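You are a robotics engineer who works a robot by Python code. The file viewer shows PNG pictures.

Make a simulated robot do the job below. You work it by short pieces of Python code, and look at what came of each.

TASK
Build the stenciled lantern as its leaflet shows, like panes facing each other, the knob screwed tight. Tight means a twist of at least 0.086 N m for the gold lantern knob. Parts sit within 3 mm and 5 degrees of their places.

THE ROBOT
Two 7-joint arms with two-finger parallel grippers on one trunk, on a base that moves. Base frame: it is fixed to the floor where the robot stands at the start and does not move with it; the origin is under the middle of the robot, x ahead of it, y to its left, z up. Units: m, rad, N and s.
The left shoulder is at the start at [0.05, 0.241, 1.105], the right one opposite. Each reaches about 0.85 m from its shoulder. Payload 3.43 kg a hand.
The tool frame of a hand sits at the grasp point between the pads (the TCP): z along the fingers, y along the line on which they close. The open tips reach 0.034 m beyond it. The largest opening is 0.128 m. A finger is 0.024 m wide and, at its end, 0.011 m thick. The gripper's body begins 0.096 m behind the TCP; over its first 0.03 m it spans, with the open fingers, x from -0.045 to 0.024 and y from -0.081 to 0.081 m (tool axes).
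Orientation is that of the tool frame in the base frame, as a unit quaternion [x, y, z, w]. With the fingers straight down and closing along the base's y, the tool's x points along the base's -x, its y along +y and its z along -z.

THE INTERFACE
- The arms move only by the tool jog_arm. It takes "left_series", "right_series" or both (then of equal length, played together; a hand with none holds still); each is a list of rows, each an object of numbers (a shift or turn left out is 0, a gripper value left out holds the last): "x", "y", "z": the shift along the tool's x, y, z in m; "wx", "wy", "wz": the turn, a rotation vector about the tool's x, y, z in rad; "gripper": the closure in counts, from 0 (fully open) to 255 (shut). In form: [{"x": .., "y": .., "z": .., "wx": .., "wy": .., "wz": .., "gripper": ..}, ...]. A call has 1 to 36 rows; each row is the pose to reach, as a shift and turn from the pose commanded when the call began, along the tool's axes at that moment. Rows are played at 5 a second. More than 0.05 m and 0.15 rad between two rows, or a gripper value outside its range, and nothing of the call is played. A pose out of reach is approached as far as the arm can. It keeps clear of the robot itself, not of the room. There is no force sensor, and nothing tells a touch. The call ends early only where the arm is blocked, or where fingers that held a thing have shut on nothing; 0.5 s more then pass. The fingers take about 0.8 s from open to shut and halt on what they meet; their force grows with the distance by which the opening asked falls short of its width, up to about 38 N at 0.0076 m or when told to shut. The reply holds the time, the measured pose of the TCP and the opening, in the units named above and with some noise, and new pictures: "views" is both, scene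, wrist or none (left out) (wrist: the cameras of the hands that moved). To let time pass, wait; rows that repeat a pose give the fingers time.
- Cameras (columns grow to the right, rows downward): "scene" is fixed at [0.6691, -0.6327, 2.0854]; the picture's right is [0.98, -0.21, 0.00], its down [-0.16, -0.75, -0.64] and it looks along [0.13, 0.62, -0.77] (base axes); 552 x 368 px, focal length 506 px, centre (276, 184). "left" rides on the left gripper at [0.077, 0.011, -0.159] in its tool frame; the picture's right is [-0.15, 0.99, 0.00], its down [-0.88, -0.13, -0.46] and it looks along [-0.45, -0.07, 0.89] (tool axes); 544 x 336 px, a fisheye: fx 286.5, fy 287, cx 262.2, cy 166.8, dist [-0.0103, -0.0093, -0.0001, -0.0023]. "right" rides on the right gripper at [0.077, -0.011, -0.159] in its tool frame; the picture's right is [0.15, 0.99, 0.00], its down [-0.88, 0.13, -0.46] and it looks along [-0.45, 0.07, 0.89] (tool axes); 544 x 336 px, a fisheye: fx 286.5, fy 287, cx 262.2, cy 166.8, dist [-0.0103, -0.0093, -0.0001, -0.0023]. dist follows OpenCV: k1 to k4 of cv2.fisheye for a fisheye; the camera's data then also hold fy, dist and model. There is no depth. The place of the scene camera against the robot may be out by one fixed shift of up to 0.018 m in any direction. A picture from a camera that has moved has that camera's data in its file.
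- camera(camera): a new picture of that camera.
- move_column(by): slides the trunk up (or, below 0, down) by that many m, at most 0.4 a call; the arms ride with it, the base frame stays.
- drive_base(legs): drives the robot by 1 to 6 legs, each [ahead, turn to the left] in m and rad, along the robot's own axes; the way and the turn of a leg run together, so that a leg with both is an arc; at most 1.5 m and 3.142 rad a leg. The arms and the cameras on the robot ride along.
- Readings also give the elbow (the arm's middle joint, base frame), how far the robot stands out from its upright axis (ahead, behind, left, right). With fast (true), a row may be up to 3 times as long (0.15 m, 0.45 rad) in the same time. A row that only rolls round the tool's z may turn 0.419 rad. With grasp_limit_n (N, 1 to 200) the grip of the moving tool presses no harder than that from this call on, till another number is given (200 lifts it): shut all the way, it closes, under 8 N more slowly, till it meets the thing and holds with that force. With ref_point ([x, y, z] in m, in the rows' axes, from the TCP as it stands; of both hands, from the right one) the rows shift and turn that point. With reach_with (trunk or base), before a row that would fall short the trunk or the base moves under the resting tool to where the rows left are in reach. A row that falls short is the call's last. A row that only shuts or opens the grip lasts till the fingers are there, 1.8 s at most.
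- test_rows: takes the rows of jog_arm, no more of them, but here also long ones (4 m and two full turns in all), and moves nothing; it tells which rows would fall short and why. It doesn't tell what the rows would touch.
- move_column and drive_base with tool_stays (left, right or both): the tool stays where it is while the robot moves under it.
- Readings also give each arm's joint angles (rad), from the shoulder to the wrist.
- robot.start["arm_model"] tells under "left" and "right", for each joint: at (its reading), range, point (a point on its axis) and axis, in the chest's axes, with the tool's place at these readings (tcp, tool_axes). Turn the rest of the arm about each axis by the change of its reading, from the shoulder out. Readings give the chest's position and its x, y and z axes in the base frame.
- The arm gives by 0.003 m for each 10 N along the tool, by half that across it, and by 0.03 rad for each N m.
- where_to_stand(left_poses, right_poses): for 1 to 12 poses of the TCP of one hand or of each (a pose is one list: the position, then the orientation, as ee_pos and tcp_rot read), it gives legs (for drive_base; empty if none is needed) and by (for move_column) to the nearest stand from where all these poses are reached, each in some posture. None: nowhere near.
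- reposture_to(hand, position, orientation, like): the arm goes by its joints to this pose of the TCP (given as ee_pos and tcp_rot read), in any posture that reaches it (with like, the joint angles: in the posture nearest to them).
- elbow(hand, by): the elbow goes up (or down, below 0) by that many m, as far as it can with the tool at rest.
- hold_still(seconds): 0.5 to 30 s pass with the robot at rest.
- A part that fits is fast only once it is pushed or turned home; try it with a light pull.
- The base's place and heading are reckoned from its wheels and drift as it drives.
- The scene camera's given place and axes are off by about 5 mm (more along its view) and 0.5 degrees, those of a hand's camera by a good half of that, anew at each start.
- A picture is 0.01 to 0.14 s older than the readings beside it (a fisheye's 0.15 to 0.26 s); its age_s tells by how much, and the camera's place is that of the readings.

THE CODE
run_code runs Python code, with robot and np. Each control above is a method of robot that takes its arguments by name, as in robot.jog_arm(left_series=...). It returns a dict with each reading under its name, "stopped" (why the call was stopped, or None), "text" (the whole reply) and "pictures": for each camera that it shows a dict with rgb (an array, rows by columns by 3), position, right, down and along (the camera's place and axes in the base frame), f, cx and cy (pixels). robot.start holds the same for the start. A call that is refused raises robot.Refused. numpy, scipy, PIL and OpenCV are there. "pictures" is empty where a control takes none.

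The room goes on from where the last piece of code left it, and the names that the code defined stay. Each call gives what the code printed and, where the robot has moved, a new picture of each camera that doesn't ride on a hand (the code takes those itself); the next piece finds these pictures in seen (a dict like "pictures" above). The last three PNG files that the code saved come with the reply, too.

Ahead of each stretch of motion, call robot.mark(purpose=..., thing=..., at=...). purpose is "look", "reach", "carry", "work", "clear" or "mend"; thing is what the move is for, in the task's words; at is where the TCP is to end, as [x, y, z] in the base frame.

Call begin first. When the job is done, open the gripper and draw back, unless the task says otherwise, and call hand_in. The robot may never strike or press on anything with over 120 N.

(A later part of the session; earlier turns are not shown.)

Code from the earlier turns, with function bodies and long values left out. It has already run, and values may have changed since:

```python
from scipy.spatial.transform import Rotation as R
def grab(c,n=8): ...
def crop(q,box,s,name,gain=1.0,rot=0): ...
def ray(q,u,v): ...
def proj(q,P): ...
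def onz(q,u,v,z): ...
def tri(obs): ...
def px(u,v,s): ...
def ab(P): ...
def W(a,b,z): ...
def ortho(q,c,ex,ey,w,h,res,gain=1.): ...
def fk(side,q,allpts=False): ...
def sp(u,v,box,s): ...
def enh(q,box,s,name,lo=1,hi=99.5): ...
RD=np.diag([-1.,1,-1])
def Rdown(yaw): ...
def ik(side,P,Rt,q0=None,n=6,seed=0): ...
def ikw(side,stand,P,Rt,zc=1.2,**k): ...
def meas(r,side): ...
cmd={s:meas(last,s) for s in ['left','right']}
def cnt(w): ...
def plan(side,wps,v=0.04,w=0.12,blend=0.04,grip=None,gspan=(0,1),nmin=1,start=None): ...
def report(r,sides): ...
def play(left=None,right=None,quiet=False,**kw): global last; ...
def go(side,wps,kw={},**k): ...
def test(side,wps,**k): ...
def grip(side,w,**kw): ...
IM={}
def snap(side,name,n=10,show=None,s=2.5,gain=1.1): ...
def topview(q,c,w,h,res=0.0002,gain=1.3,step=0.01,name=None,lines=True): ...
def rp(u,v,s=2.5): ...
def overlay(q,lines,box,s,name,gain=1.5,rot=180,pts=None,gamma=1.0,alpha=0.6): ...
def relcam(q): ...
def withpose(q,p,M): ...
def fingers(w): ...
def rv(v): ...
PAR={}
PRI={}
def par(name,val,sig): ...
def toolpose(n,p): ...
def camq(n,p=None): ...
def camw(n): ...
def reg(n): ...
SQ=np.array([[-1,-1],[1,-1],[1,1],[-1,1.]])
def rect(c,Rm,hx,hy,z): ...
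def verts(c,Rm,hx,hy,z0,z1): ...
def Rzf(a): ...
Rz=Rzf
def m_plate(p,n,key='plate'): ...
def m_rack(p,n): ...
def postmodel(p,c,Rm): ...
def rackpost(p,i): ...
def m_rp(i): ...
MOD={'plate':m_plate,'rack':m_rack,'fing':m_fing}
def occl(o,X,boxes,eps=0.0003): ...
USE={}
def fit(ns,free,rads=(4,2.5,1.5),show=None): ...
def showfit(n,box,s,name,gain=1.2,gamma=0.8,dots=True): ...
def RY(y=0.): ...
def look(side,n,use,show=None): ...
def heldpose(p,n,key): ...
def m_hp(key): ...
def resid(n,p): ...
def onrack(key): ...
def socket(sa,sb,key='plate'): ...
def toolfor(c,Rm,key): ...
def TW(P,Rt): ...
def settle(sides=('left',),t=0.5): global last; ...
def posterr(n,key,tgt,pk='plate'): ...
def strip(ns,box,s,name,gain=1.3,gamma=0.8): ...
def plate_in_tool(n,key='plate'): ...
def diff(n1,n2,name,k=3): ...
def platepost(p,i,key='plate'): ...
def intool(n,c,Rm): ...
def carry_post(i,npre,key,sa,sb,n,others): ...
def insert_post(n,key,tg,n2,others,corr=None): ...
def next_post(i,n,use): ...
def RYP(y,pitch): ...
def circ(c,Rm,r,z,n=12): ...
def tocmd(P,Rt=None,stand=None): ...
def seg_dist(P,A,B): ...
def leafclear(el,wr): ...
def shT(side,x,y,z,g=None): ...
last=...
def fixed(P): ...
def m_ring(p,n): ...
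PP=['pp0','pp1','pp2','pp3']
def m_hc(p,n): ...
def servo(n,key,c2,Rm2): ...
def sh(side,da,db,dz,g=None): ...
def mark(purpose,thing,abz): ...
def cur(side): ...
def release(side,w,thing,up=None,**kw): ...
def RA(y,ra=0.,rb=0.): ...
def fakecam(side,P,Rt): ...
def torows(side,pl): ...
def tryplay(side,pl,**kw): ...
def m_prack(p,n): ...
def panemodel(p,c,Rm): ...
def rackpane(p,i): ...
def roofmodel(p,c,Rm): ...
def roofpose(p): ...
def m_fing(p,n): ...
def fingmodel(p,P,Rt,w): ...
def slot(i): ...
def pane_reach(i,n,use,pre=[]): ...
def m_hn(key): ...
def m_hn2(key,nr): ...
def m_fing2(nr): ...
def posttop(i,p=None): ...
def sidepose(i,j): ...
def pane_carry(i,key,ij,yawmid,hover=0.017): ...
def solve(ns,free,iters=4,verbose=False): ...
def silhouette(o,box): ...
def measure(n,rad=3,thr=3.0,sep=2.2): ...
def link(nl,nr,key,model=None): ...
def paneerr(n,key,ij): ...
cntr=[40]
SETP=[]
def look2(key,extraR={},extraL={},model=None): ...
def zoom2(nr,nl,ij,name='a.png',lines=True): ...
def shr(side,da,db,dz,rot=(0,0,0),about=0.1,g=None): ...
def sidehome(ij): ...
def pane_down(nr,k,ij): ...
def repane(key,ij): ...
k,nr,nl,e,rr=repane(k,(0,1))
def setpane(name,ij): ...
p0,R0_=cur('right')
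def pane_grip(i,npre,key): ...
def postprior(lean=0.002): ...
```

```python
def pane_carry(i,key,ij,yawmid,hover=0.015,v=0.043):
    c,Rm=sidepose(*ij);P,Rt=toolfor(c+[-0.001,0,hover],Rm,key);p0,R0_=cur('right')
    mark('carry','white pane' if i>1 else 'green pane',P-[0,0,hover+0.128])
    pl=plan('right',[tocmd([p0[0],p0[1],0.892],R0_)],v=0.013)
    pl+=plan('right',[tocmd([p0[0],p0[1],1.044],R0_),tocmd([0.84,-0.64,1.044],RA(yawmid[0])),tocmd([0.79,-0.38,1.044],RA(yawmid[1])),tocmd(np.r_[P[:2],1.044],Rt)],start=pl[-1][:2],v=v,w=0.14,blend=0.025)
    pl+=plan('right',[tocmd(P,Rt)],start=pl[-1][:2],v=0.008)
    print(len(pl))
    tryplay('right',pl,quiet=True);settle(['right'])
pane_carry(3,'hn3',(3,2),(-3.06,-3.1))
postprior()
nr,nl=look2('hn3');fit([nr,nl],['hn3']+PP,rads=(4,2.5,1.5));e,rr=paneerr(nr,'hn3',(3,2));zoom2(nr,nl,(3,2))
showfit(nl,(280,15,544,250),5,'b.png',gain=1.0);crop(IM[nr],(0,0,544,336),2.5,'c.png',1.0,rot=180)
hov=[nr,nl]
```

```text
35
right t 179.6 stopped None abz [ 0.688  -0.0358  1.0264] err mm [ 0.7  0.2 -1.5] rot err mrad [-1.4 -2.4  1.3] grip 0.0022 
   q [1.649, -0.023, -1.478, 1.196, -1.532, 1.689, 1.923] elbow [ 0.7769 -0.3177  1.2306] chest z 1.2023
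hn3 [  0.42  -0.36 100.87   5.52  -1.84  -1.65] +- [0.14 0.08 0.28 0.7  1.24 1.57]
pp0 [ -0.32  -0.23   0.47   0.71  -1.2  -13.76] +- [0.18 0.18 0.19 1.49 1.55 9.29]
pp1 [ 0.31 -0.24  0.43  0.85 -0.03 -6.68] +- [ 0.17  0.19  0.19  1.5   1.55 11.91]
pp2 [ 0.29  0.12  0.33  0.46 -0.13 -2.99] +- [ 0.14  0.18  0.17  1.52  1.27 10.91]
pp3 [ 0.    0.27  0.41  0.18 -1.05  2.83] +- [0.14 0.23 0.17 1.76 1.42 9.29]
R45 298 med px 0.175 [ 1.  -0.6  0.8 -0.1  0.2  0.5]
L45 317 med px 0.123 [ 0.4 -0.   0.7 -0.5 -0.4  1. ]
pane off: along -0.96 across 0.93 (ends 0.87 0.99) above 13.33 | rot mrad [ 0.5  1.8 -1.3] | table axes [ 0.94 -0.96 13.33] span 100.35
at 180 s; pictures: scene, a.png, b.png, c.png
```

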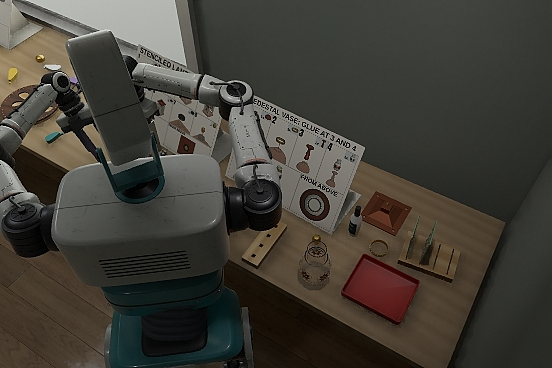

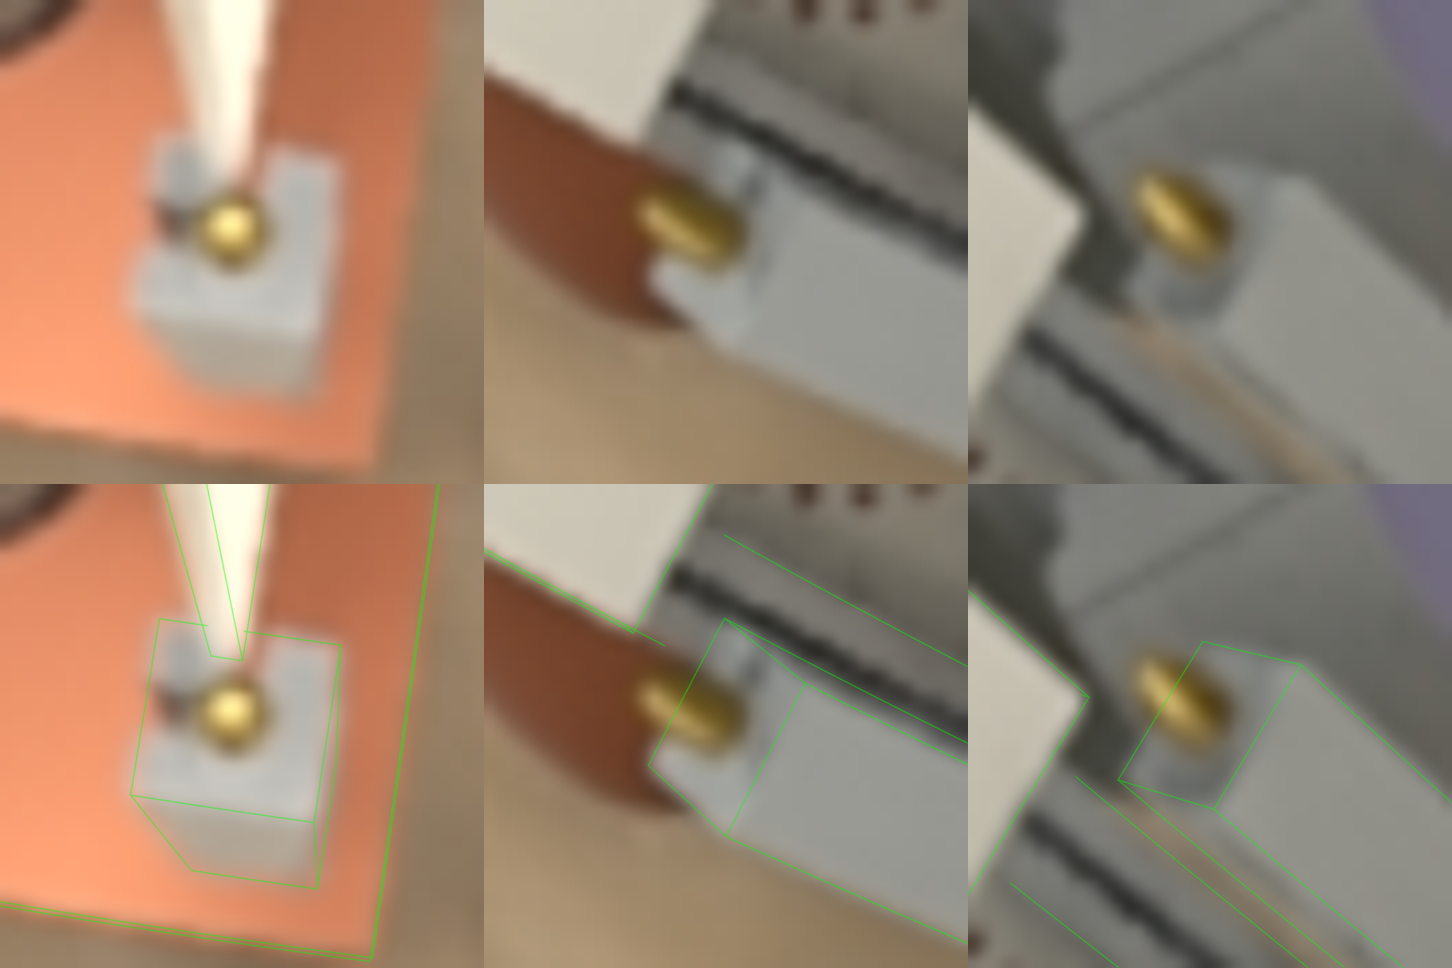

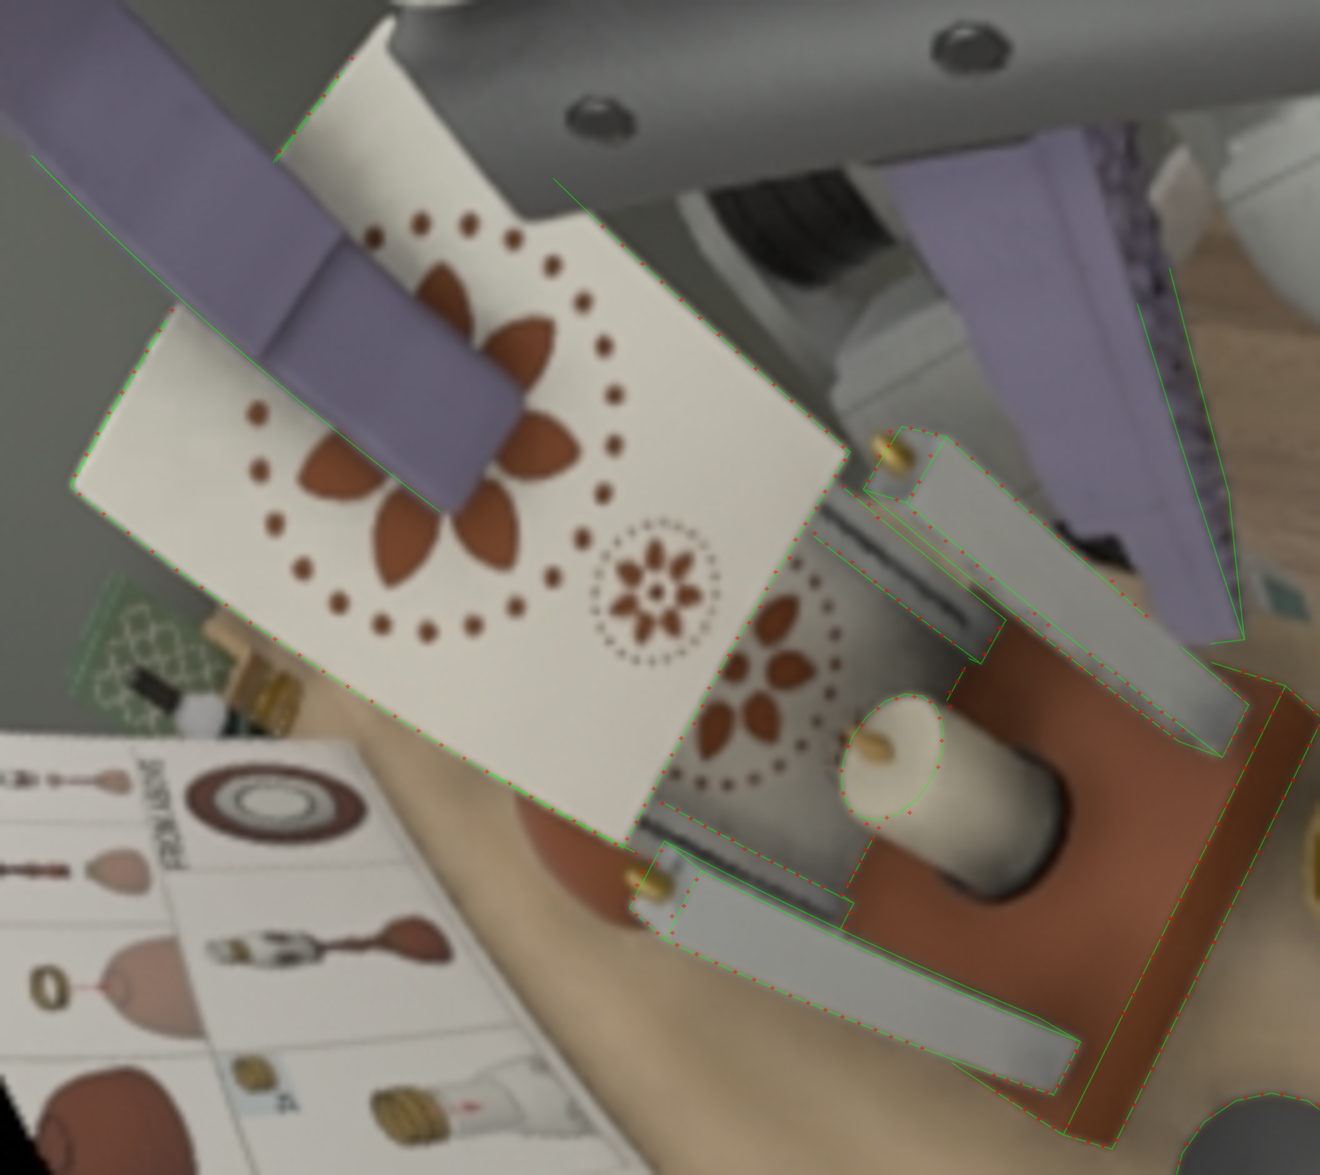

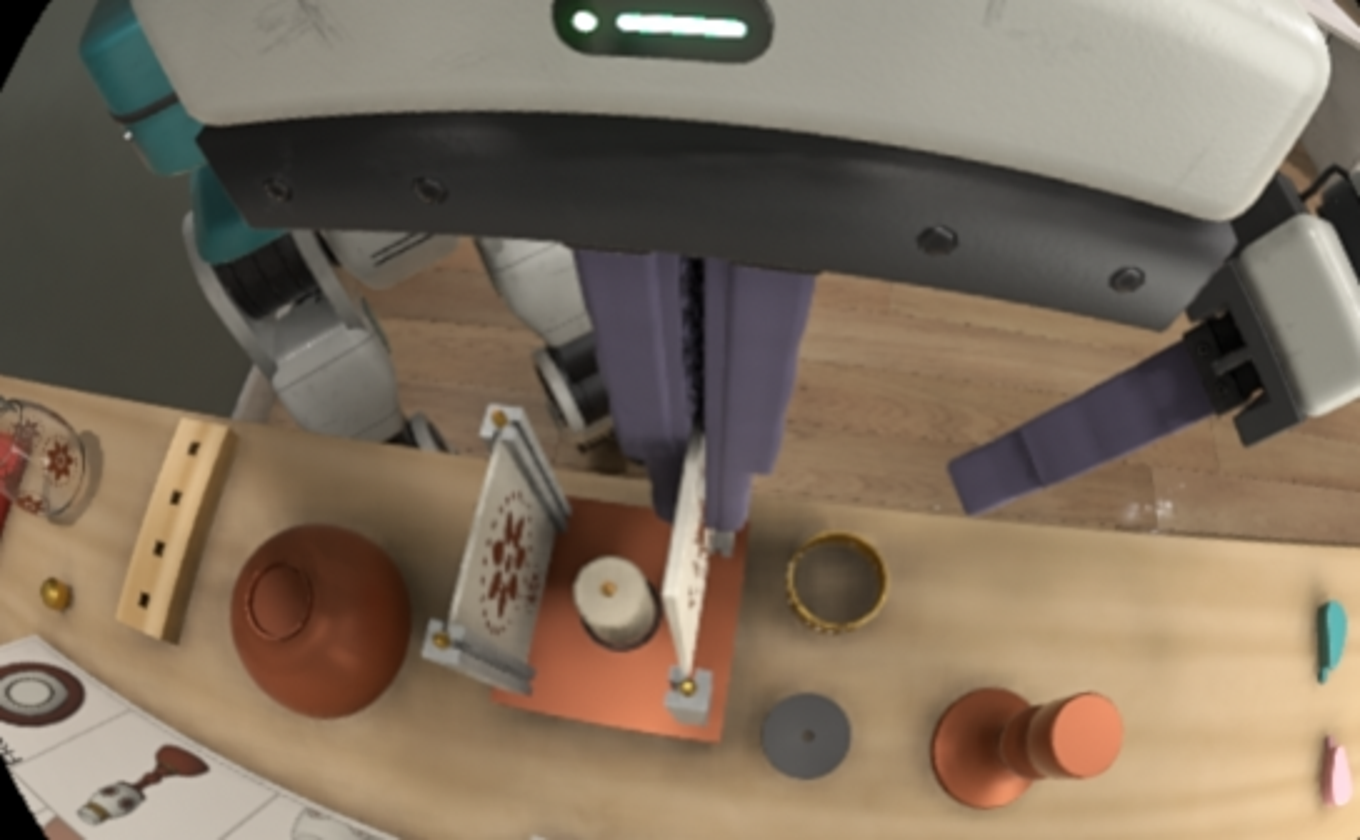

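```python
cntr[0]=50
def approach(key,ij,e,rr,h,n=5,yawfix=True):
    global hov
    d=e[2]-h;f=np.array([0.15,0.45,0.75,0.92,1.0]) if n==5 else np.linspace(1/n,1,n)
    play(right=[shr('right',-e[0],-e[1],-d*x,(0,0,-rr[2]*1e3 if yawfix and abs(rr[2])>0.003 else 0)) for x in f],quiet=True);settle(['right'])
    nr,nl=look2(key);hov=[nr,nl]+hov[:4]
    fit(hov,[key]+PP,rads=(3,1.5),show=[key]);e,rr=paneerr(nr,key,ij);zoom2(nr,nl,ij)
    return nr,nl,e,rr
nr,nl,e,rr=approach('hn3',(3,2),e,rr,2.8)
```

```text
right t 181.4 stopped None abz [ 0.6867 -0.035   1.015 ] err mm [ 0.5  0.2 -2.4] rot err mrad [-1.4 -2.4  1.3] grip 0.0022 
   q [1.632, -0.023, -1.491, 1.197, -1.545, 1.674, 1.923] elbow [ 0.7747 -0.3206  1.2221] chest z 1.2023
hn3 [  0.43  -0.35 100.93   5.48  -1.75  -1.78] +- [0.11 0.07 0.2  0.52 0.94 1.37]
R51 300 med px 0.165 [ 1.5 -0.9  1.7 -0.6  0.1  0.9]
L51 297 med px 0.113 [ 0.3  0.1  0.7 -0.7 -0.8  0.9]
R45 297 med px 0.17 [ 1.  -0.6  0.8 -0.   0.1  0.4]
L45 319 med px 0.12 [ 0.4 -0.1  0.6 -0.4 -0.5  1. ]
pane off: along -0.57 across 0.21 (ends 0.26 0.16) above 2.68 | rot mrad [0.8 2.3 1.1] | table axes [ 0.57 -0.22  2.68] span 100.3
at 181 s; pictures: scene, a.png
```

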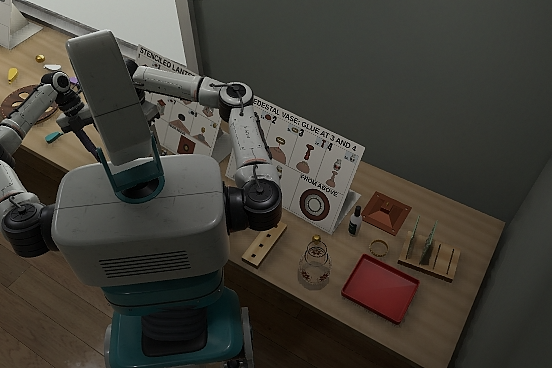

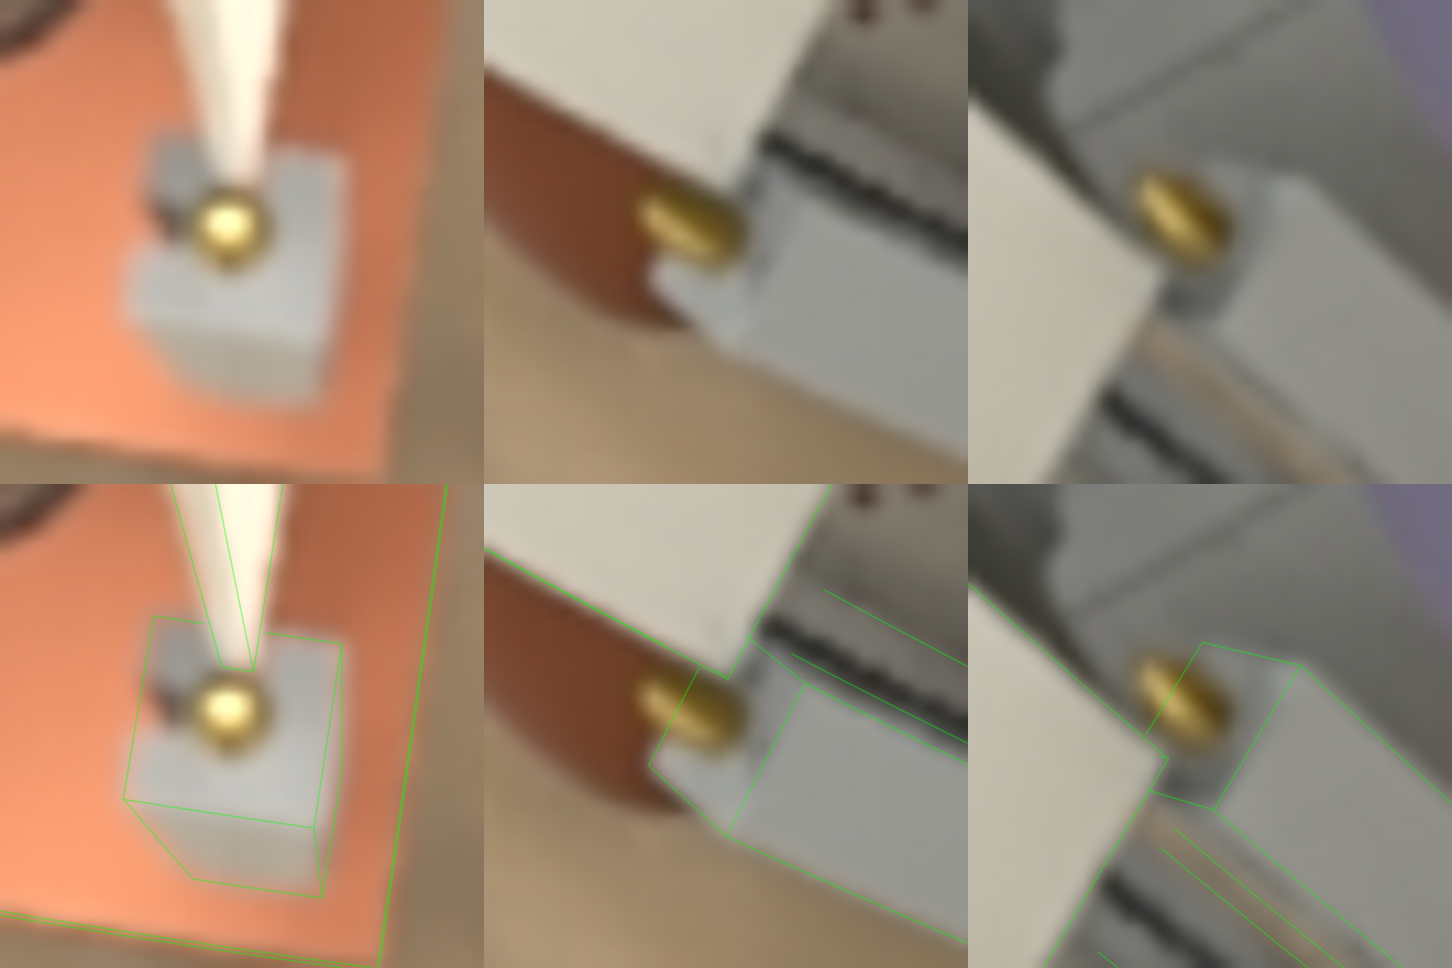

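```python
mark('work','white pane',cur('right')[0]-[0,0,0.131])
play(right=[shr('right',-0.5,0.2,-z) for z in (0.3,1,2,3,4,5.5,7,8)],quiet=True);settle(['right'])
k,nr,nl,e,rr=repane('hn3',(3,2))
```

```text
right t 184.0 stopped None abz [ 0.6868 -0.034   1.0069] err mm [ 1.1  0.9 -2.5] rot err mrad [-1.4 -2.4  1.3] grip 0.0022 
   q [1.62, -0.023, -1.499, 1.199, -1.553, 1.66, 1.923] elbow [ 0.7752 -0.3198  1.2175] chest z 1.2023
hn3_52 [  0.49  -0.35 100.73   4.86  -1.35  -0.41] +- [0.15 0.09 0.28 0.76 1.29 2.03]
pp3 [ 0.04  0.27  0.4   0.2  -1.71  1.  ] +- [0.15 0.24 0.18 2.69 1.85 9.27]
pp2 [ 0.28  0.11  0.32  1.31 -0.01 -6.92] +- [ 0.15  0.2   0.17  1.94  1.53 10.72]
R52 307 med px 0.169 [ 1.6 -0.8  1.8 -0.4  0.2  0.8]
L52 304 med px 0.115 [ 0.3  0.1  0.9 -0.3 -0.8  0.8]
pane off: along -0.83 across -0.32 (ends -0.38 -0.27) above -5.08 | rot mrad [ 1.   2.5 -1.2] | table axes [ 0.84  0.3  -5.08] span 100.41
at 184 s; pictures: scene, a.png
```

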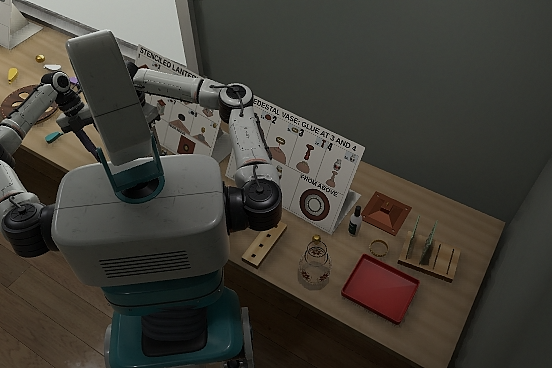

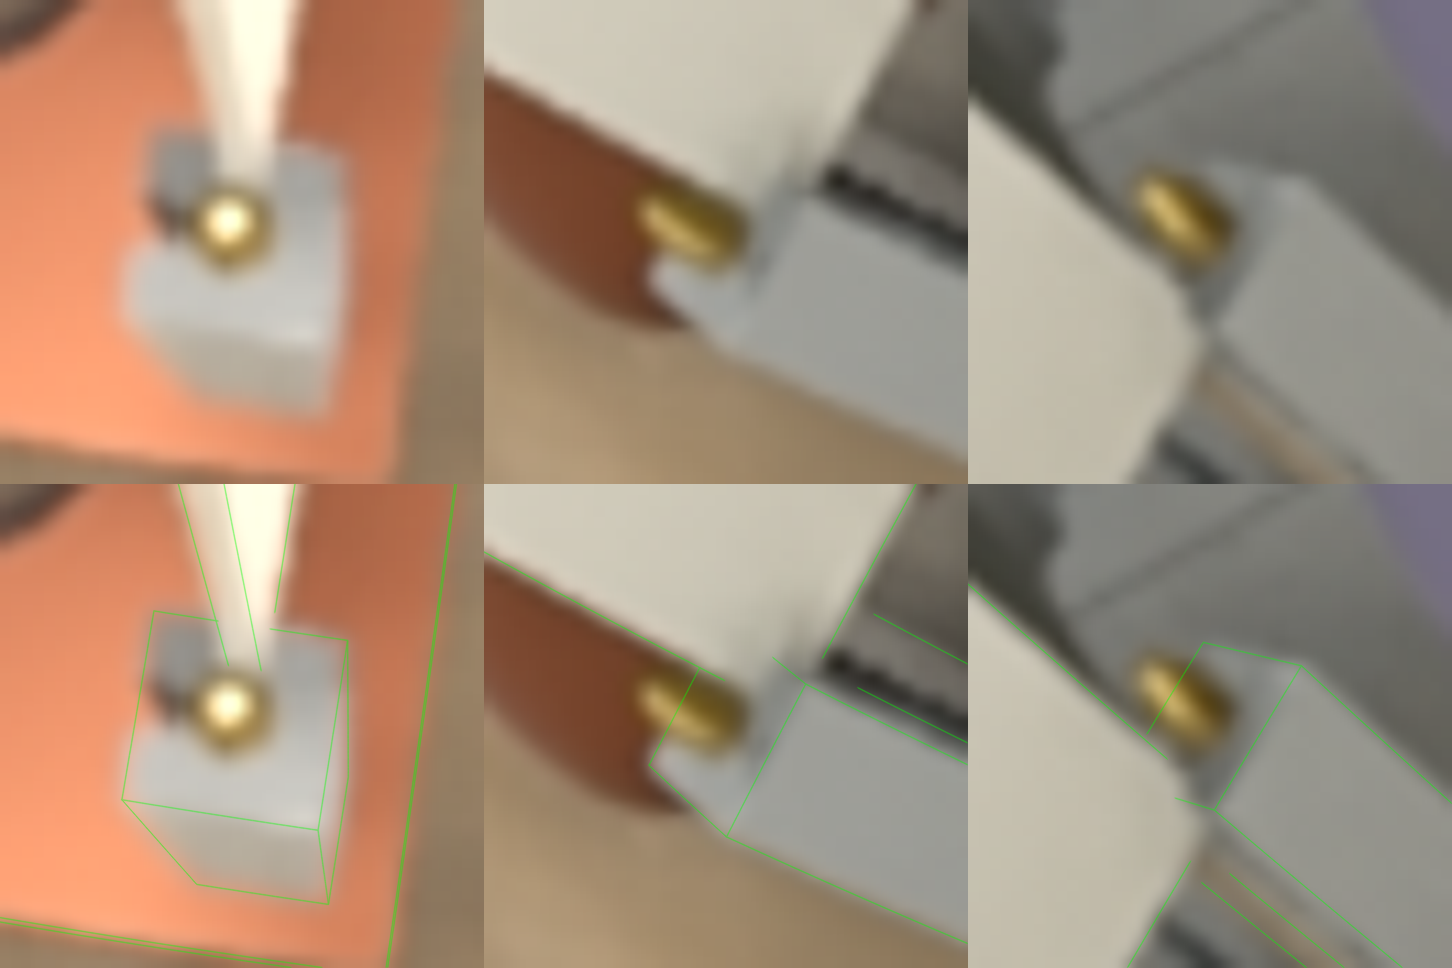

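```python
def pane_down(nr,k,ij):
    c,Rm=sidehome(ij);ez=(meas(last,'right')[0]-cmd['right'][0])[2]
    pl=plan('right',[servo(nr,k,c+[0,0,0.09],Rm),servo(nr,k,c+[0,0,0.008],Rm)],v=0.014,blend=0.005)
    pl+=plan('right',[servo(nr,k,c+[0,0,-0.0015+min(ez,0)],Rm)],start=pl[-1][:2],v=0.004)
    tryplay('right',pl,quiet=True);settle(['right'])
pane_down(nr,k,(3,2))
k,nr,nl,e,rr=repane(k,(3,2));print('from home',(heldpose(PAR,nr,k)[0]-sidehome((3,2))[0])*1e3)
showfit(nl,(270,15,490,205),6,'b.png',dots=False,gain=1.0);crop(IM[nr],(0,0,544,336),2.5,'c.png',1.0,rot=180)
```

```text
right t 187.4 stopped None abz [ 0.6852 -0.0345  0.8849] err mm [0.  1.  3.1] rot err mrad [ 2.1 -4.6 -2.9] grip 0.0022 
   q [1.424, -0.028, -1.634, 1.176, -1.686, 1.464, 1.915] elbow [ 0.7706 -0.3156  1.1551] chest z 1.2005
hn3_53 [  0.55  -0.26  98.13   1.63 -18.92  -0.58] +- [2.   0.12 0.23 1.04 5.23 2.58]
pp3 [-0.37  0.24  0.38  2.22 -0.42  9.68] +- [ 0.19  0.23  0.18  2.64  1.94 11.7 ]
pp2 [ -0.05   0.59   0.47   1.98   4.29 -11.74] +- [0.13 0.13 0.16 1.43 1.46 7.29]
R53 285 med px 0.22 [ 1.1 -0.5 -1.7 -1.8 -4.3 -8.1]
L53 270 med px 0.102 [ 0.7  0.3  1.2 -0.6  0.8  2.4]
pane off: along 0.84 across -0.67 (ends -1.43 0.09) above -127.80 | rot mrad [  1.6 -11.1 -16.8] | table axes [  -0.83    0.68 -127.8 ] span 100.88
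from home [-0.7841  0.828   0.9953]
at 187 s; pictures: scene, a.png, b.png, c.png
```

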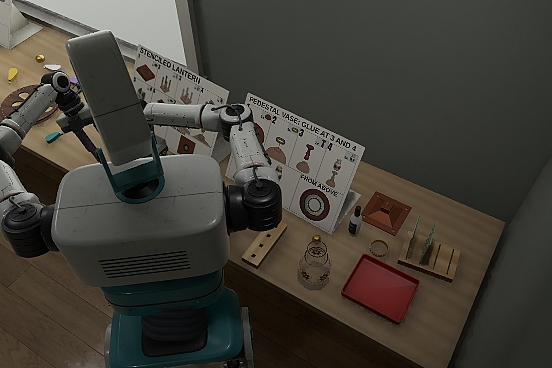

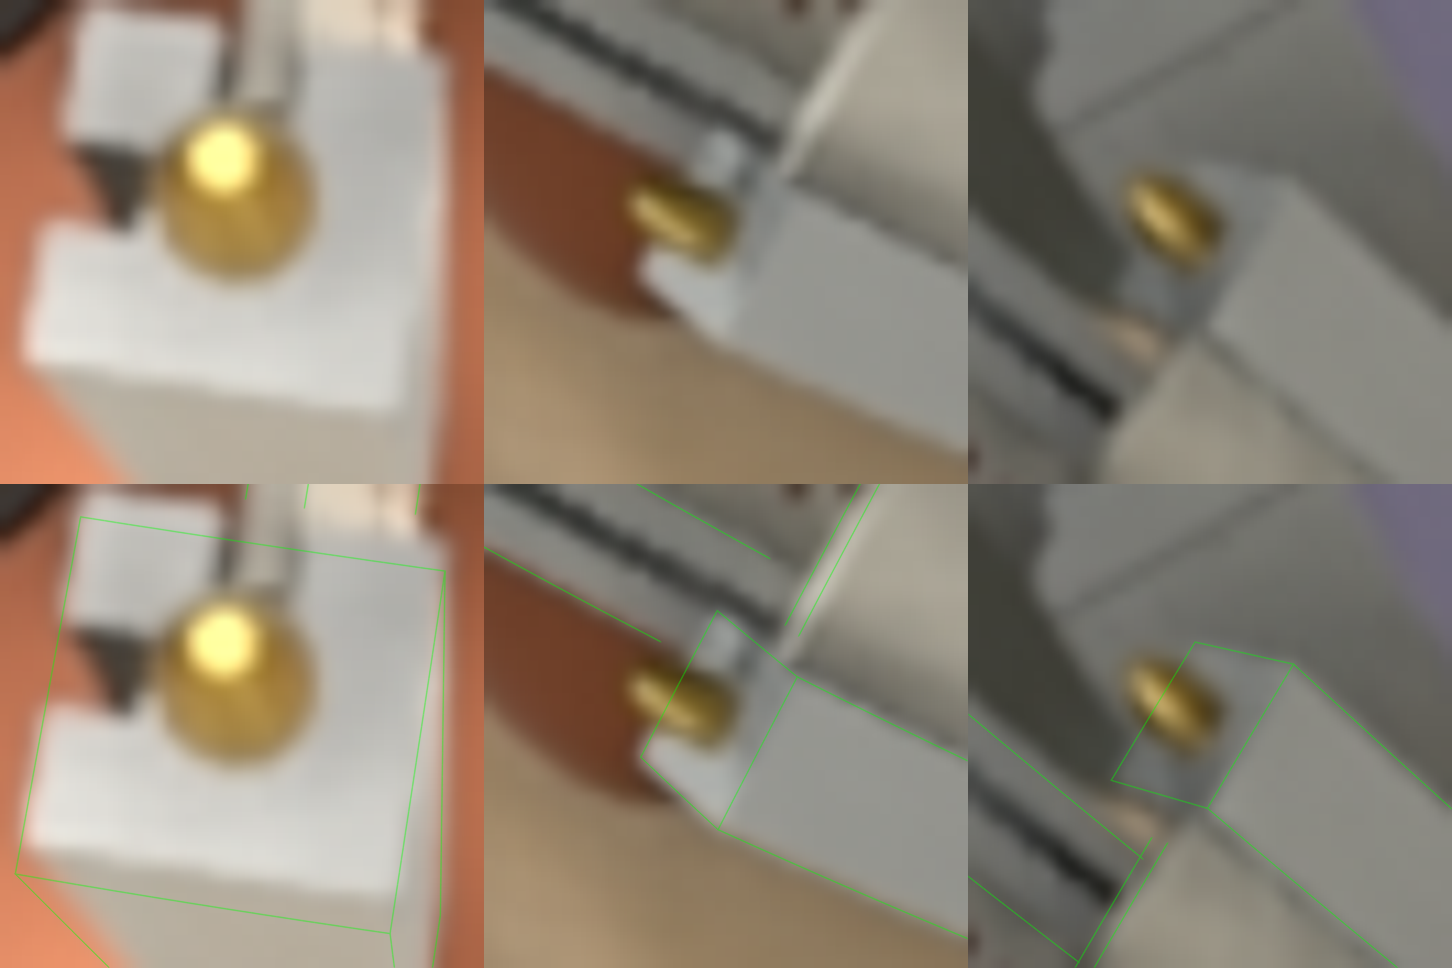

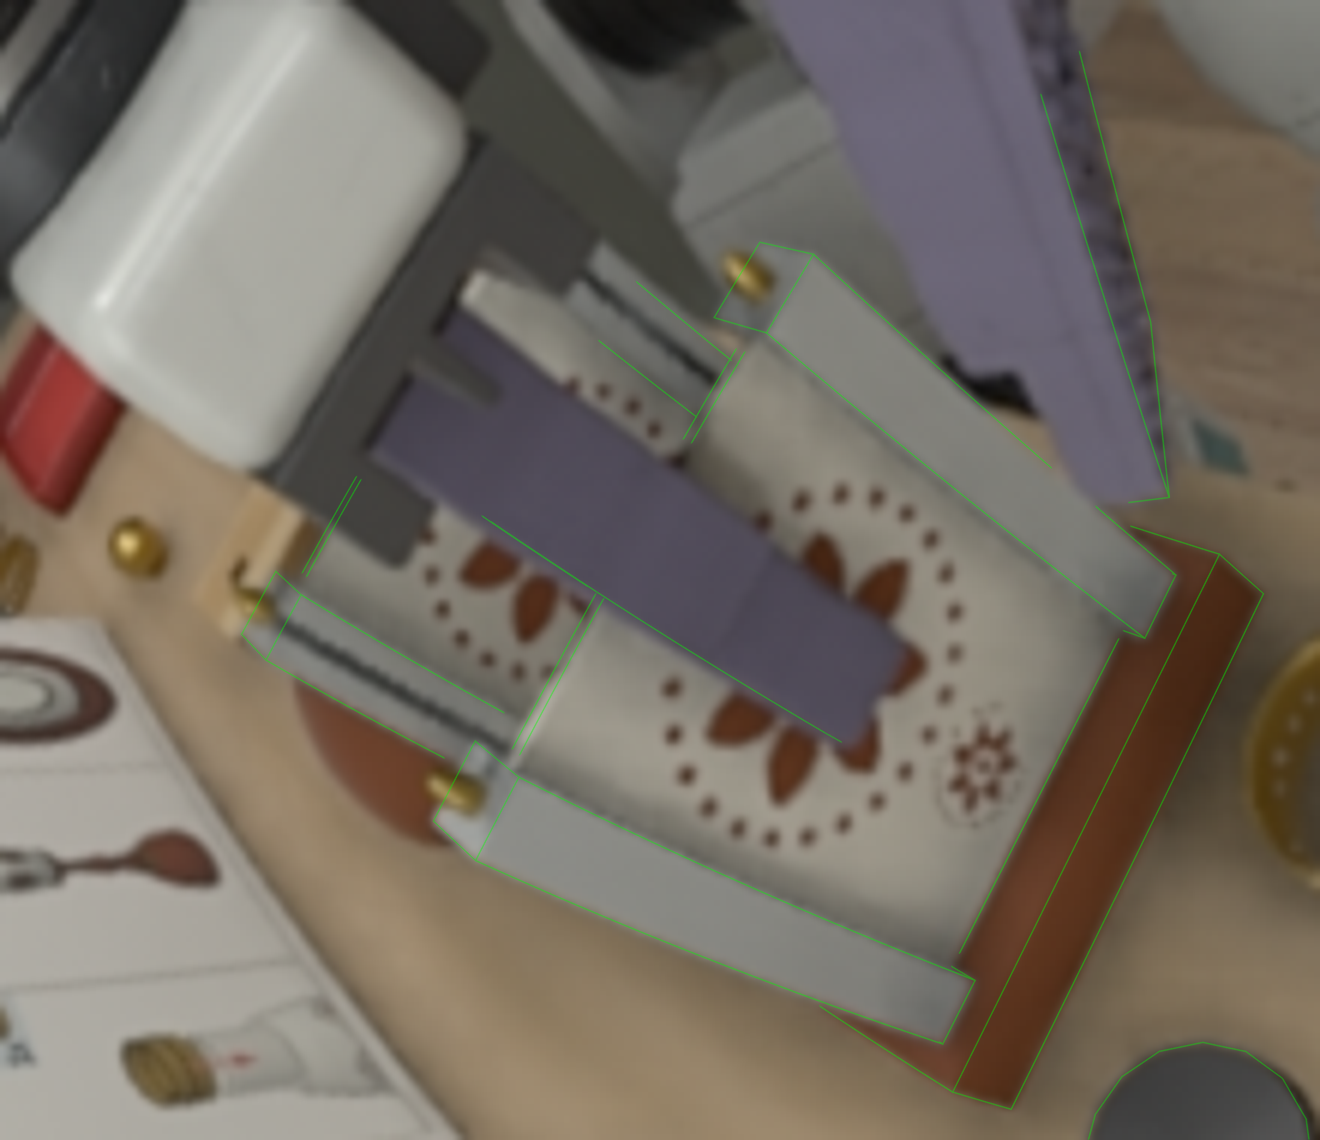

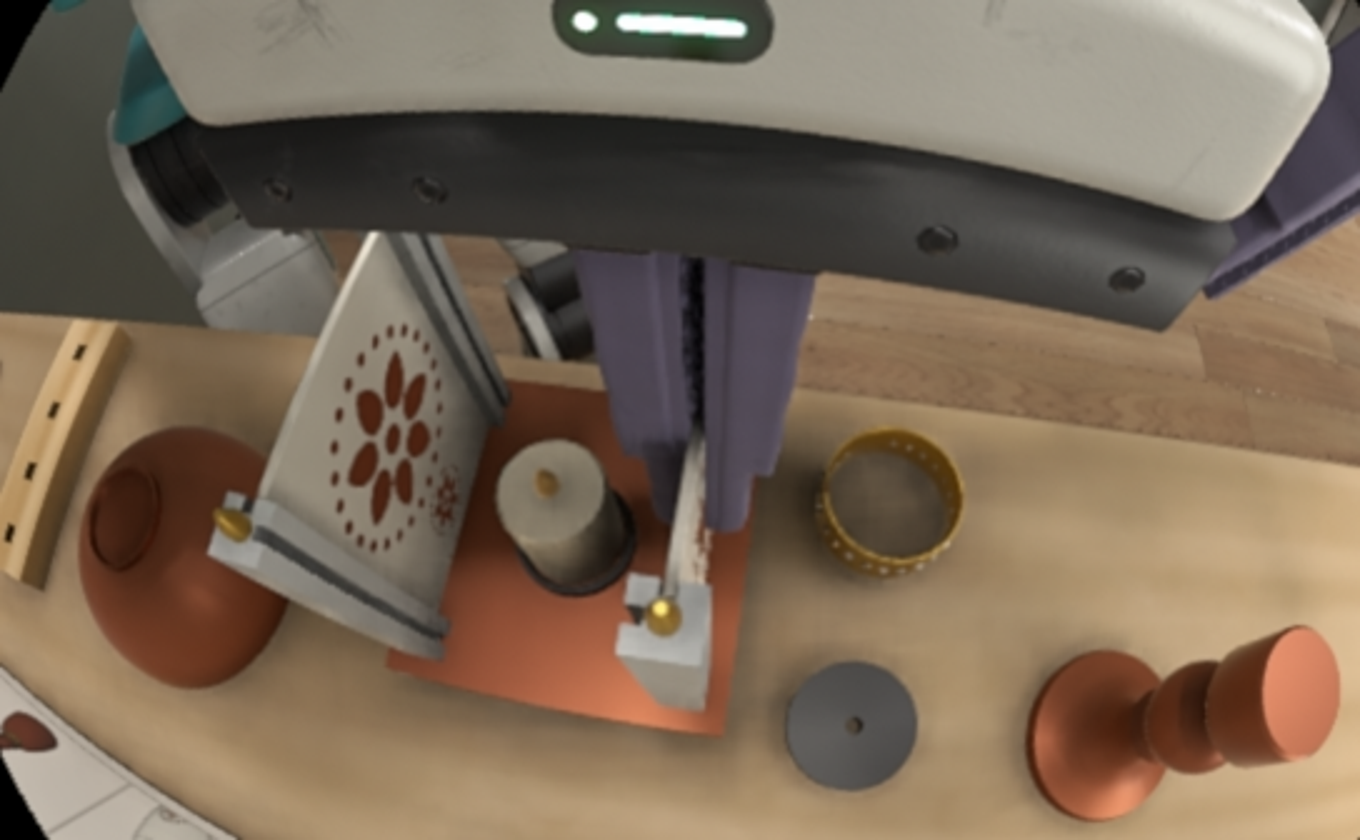

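```python
setpane('sn1',(3,2))
release('right',0.024,'white pane')
def pane_reach(i,n,use,yaws):
    s=slot(i);Rt=RA(PAR['prack'][3]-np.pi);g=np.r_[s[:2],0.866];p0,R0_=cur('right')
    mark('reach','green pane',g)
    pre=[tocmd([p0[0],p0[1],0.995],R0_),tocmd([0.78,-0.38,1.0],RA(yaws[0])),tocmd([0.84,-0.64,1.0],RA(yaws[1]))]
    pl=plan('right',pre+[tocmd(np.r_[s[:2],0.985],Rt),tocmd(np.r_[s[:2],0.935],Rt)],v=0.04,w=0.14,blend=0.025)
    pl+=plan('right',[tocmd(g,Rt)],start=pl[-1][:2],v=0.018);print(len(pl))
    tryplay('right',pl,quiet=True);settle(['right'])
    look('right',n,use,'a.png')
    fit([n],['rn%d'%i],rads=(3,2,1.5));intool(n,slot(i),Rz(PAR['prack'][3]-np.pi))
pane_reach(1,'Rg1',['fing','prack','roof','rn0','rn1'],(-3.1,-3.06))
look('left','Lg1',{'fing':[],'plate':None,'washer':None,**{k:None for k in PP+SETP}});PRI['d_Lg1']=PRI['d_L36']
postprior();fit(['Lg1'],PP+SETP);showfit('Lg1',(270,15,490,205),6,'b.png',dots=False,gain=1.0)
```

```text
32
right t 195.7 stopped None abz [ 0.932  -0.853   0.8653] err mm [-0.7  1.7 -0.7] rot err mrad [-0.6 -1.9 -5.1] grip 0.0246 
   q [1.639, 2.079, -1.923, 1.386, -1.548, 1.274, -0.129] elbow [ 0.644  -0.8426  1.1858] chest z 1.2037
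rn1 [-0.32 -1.04 50.02 -0.37 -1.17] +- [0.18 0.16 1.56 0.96 1.25]
Rg1 314 med px 0.136 [ 0.4 -0.8 -0.4  1.6  0.8  0.5]
bottom in tool [ 0.07  1.73 91.08] rot [-1.  -1.6 -4.5]
pp0 [-0.25  0.01  0.42 -0.12 -1.21  8.72] +- [ 0.22  0.28  0.18  1.92  1.73 14.05]
pp1 [  0.36   0.03   0.39  -0.18   1.02 -11.68] +- [ 0.21  0.28  0.18  1.9   1.71 13.85]
pp2 [ 0.21  0.19  0.34 -0.41  0.34 -1.41] +- [ 0.17  0.22  0.17  1.73  1.4  12.05]
pp3 [-0.29  0.27  0.33 -0.24 -0.18 11.6 ] +- [ 0.18  0.23  0.18  1.77  1.52 12.15]
sn0 [ 0.    0.09  0.19 -1.14  0.92 -0.46] +- [0.5  0.46 0.33 4.45 3.72 4.71]
sn1 [ 0.    0.16  0.18 -1.19  1.3  -0.7 ] +- [0.5  0.31 0.37 2.61 3.68 3.98]
Lg1 327 med px 0.094 [ 0.6 -0.1  0.8 -0.   0.1  0.8]
at 196 s; pictures: scene, a.png, b.png
```

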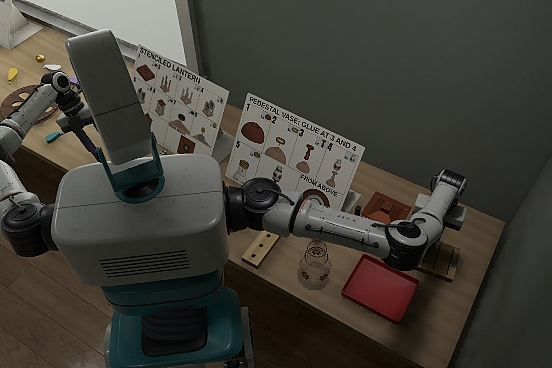

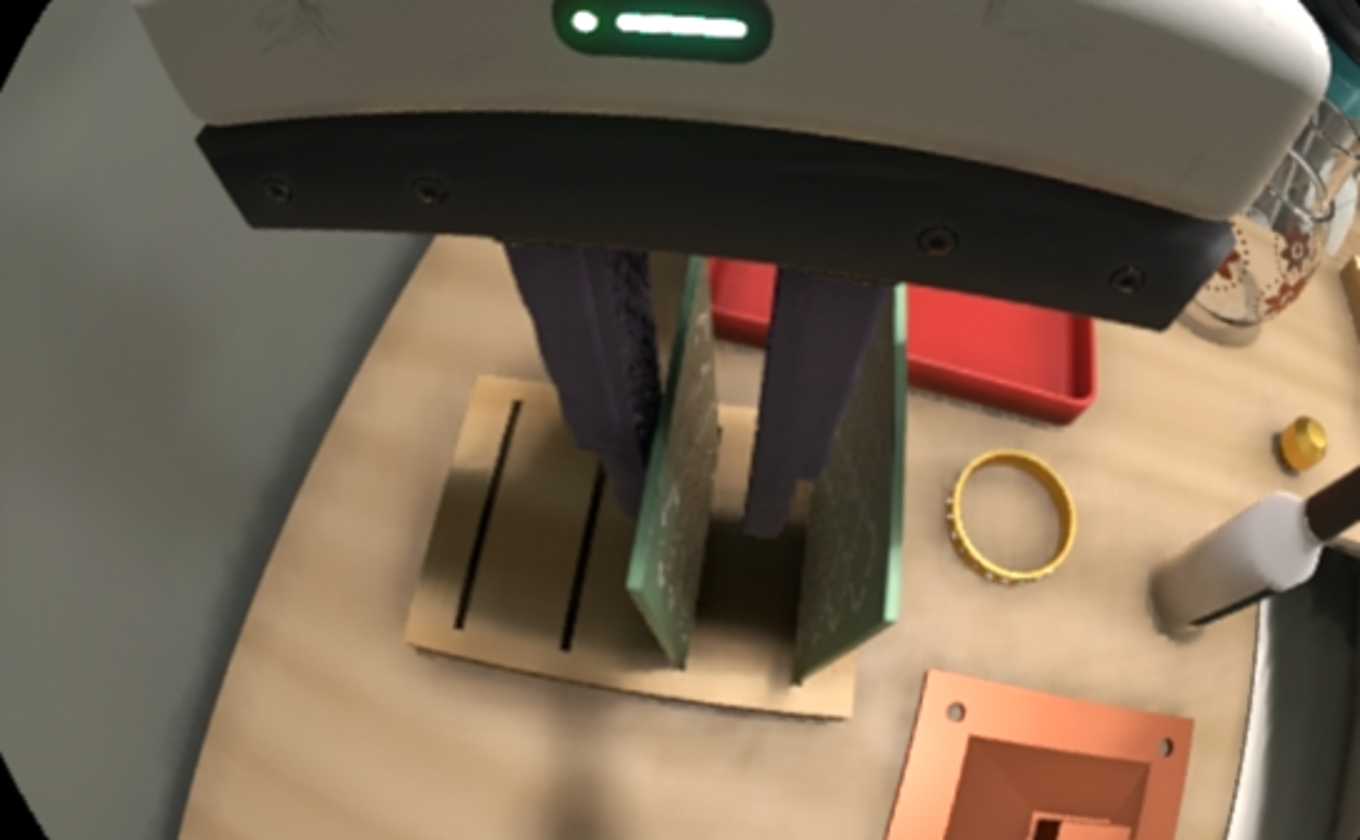

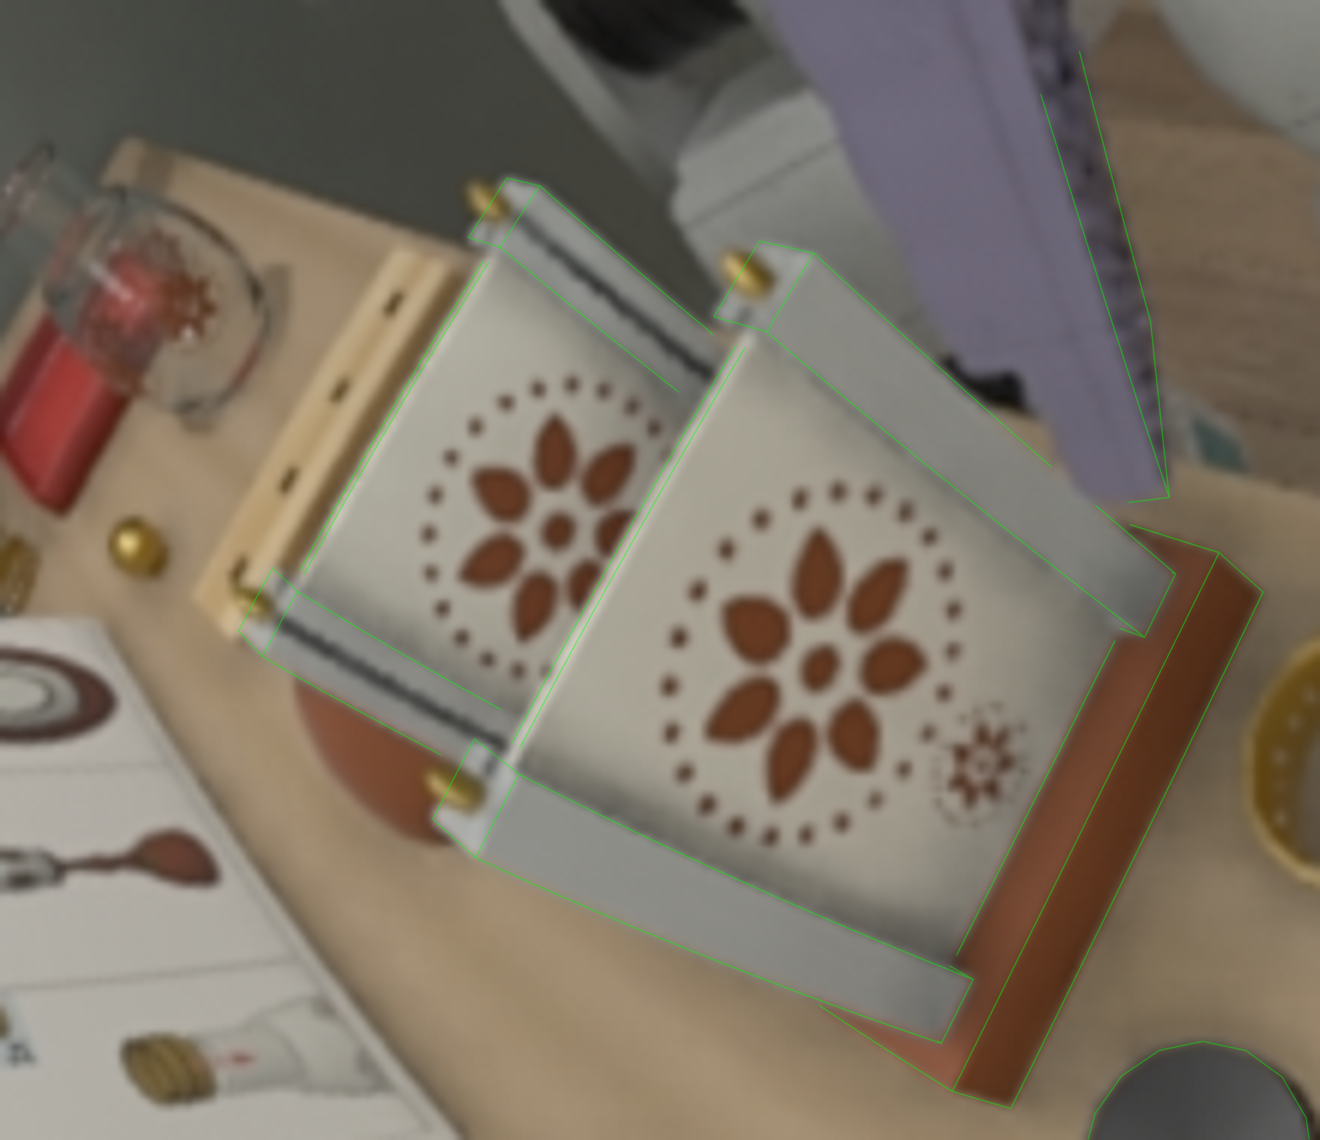

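```python
play(right=[shT('right',0,1.9,0,cnt(0.018))],quiet=True)
pane_grip(1,'Rg1','hn1')
pane_carry(1,'hn1',(1,2),(-2.6,-2.1))
postprior()
nr,nl=look2('hn1');fit([nr,nl,'Lg1'],['hn1']+PP,rads=(4,2.5,1.5));e,rr=paneerr(nr,'hn1',(1,2));zoom2(nr,nl,(1,2))
showfit(nl,(280,15,544,250),5,'b.png',gain=1.0);showfit(nr,(170,20,400,170),6,'c.png',gain=1.0)
hov=[nr,nl,'Lg1']
```

```text
right t 197.4 stopped None abz [ 0.9312 -0.855   0.8642] err mm [-1.8  1.5 -1.8] rot err mrad [-0.6 -1.9 -5.1] grip 0.002 
   q [1.639, 2.08, -1.923, 1.382, -1.548, 1.274, -0.133] elbow [ 0.644  -0.8426  1.1858] chest z 1.2037
32
right t 204.7 stopped None abz [ 0.7394 -0.0838  1.0247] err mm [ 0.7  0.6 -2.4] rot err mrad [-1.2 -1.7 -4.8] grip 0.0024 
   q [1.614, 0.195, -1.447, 1.388, -1.559, 1.709, 0.321] elbow [ 0.8206 -0.3707  1.2154] chest z 1.2025
hn1 [  1.03  -0.24 100.67   3.59   3.43   0.37] +- [0.45 0.08 0.34 0.69 3.79 1.42]
pp0 [-0.38 -0.16  0.43  1.33 -0.67  6.95] +- [0.18 0.2  0.16 1.54 1.43 9.87]
pp1 [  0.4   -0.12   0.43  -0.07   1.5  -13.13] +- [ 0.19  0.24  0.17  1.87  1.6  13.53]
pp2 [ 0.31  0.05  0.31 -0.52  0.6   5.43] +- [0.13 0.15 0.14 1.22 1.09 9.41]
pp3 [-0.42  0.1   0.1   1.42 -0.44  6.79] +- [0.14 0.14 0.14 1.31 1.24 8.34]
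R54 333 med px 0.19 [ 0.8  0.   1.9 -0.9 -1.3  1.9]
L54 386 med px 0.109 [ 0.5  0.   0.9 -0.2  0.1  1.2]
Lg1 326 med px 0.097 [ 0.6  0.   0.9 -0.1  0.3  0.9]
pane off: along -1.69 across 0.95 (ends 0.76 1.14) above 12.61 | rot mrad [ 3.4  3.2 -4.2] | table axes [ 0.98  1.67 12.61] span 100.18
at 205 s; pictures: scene, a.png, b.png, c.png
```

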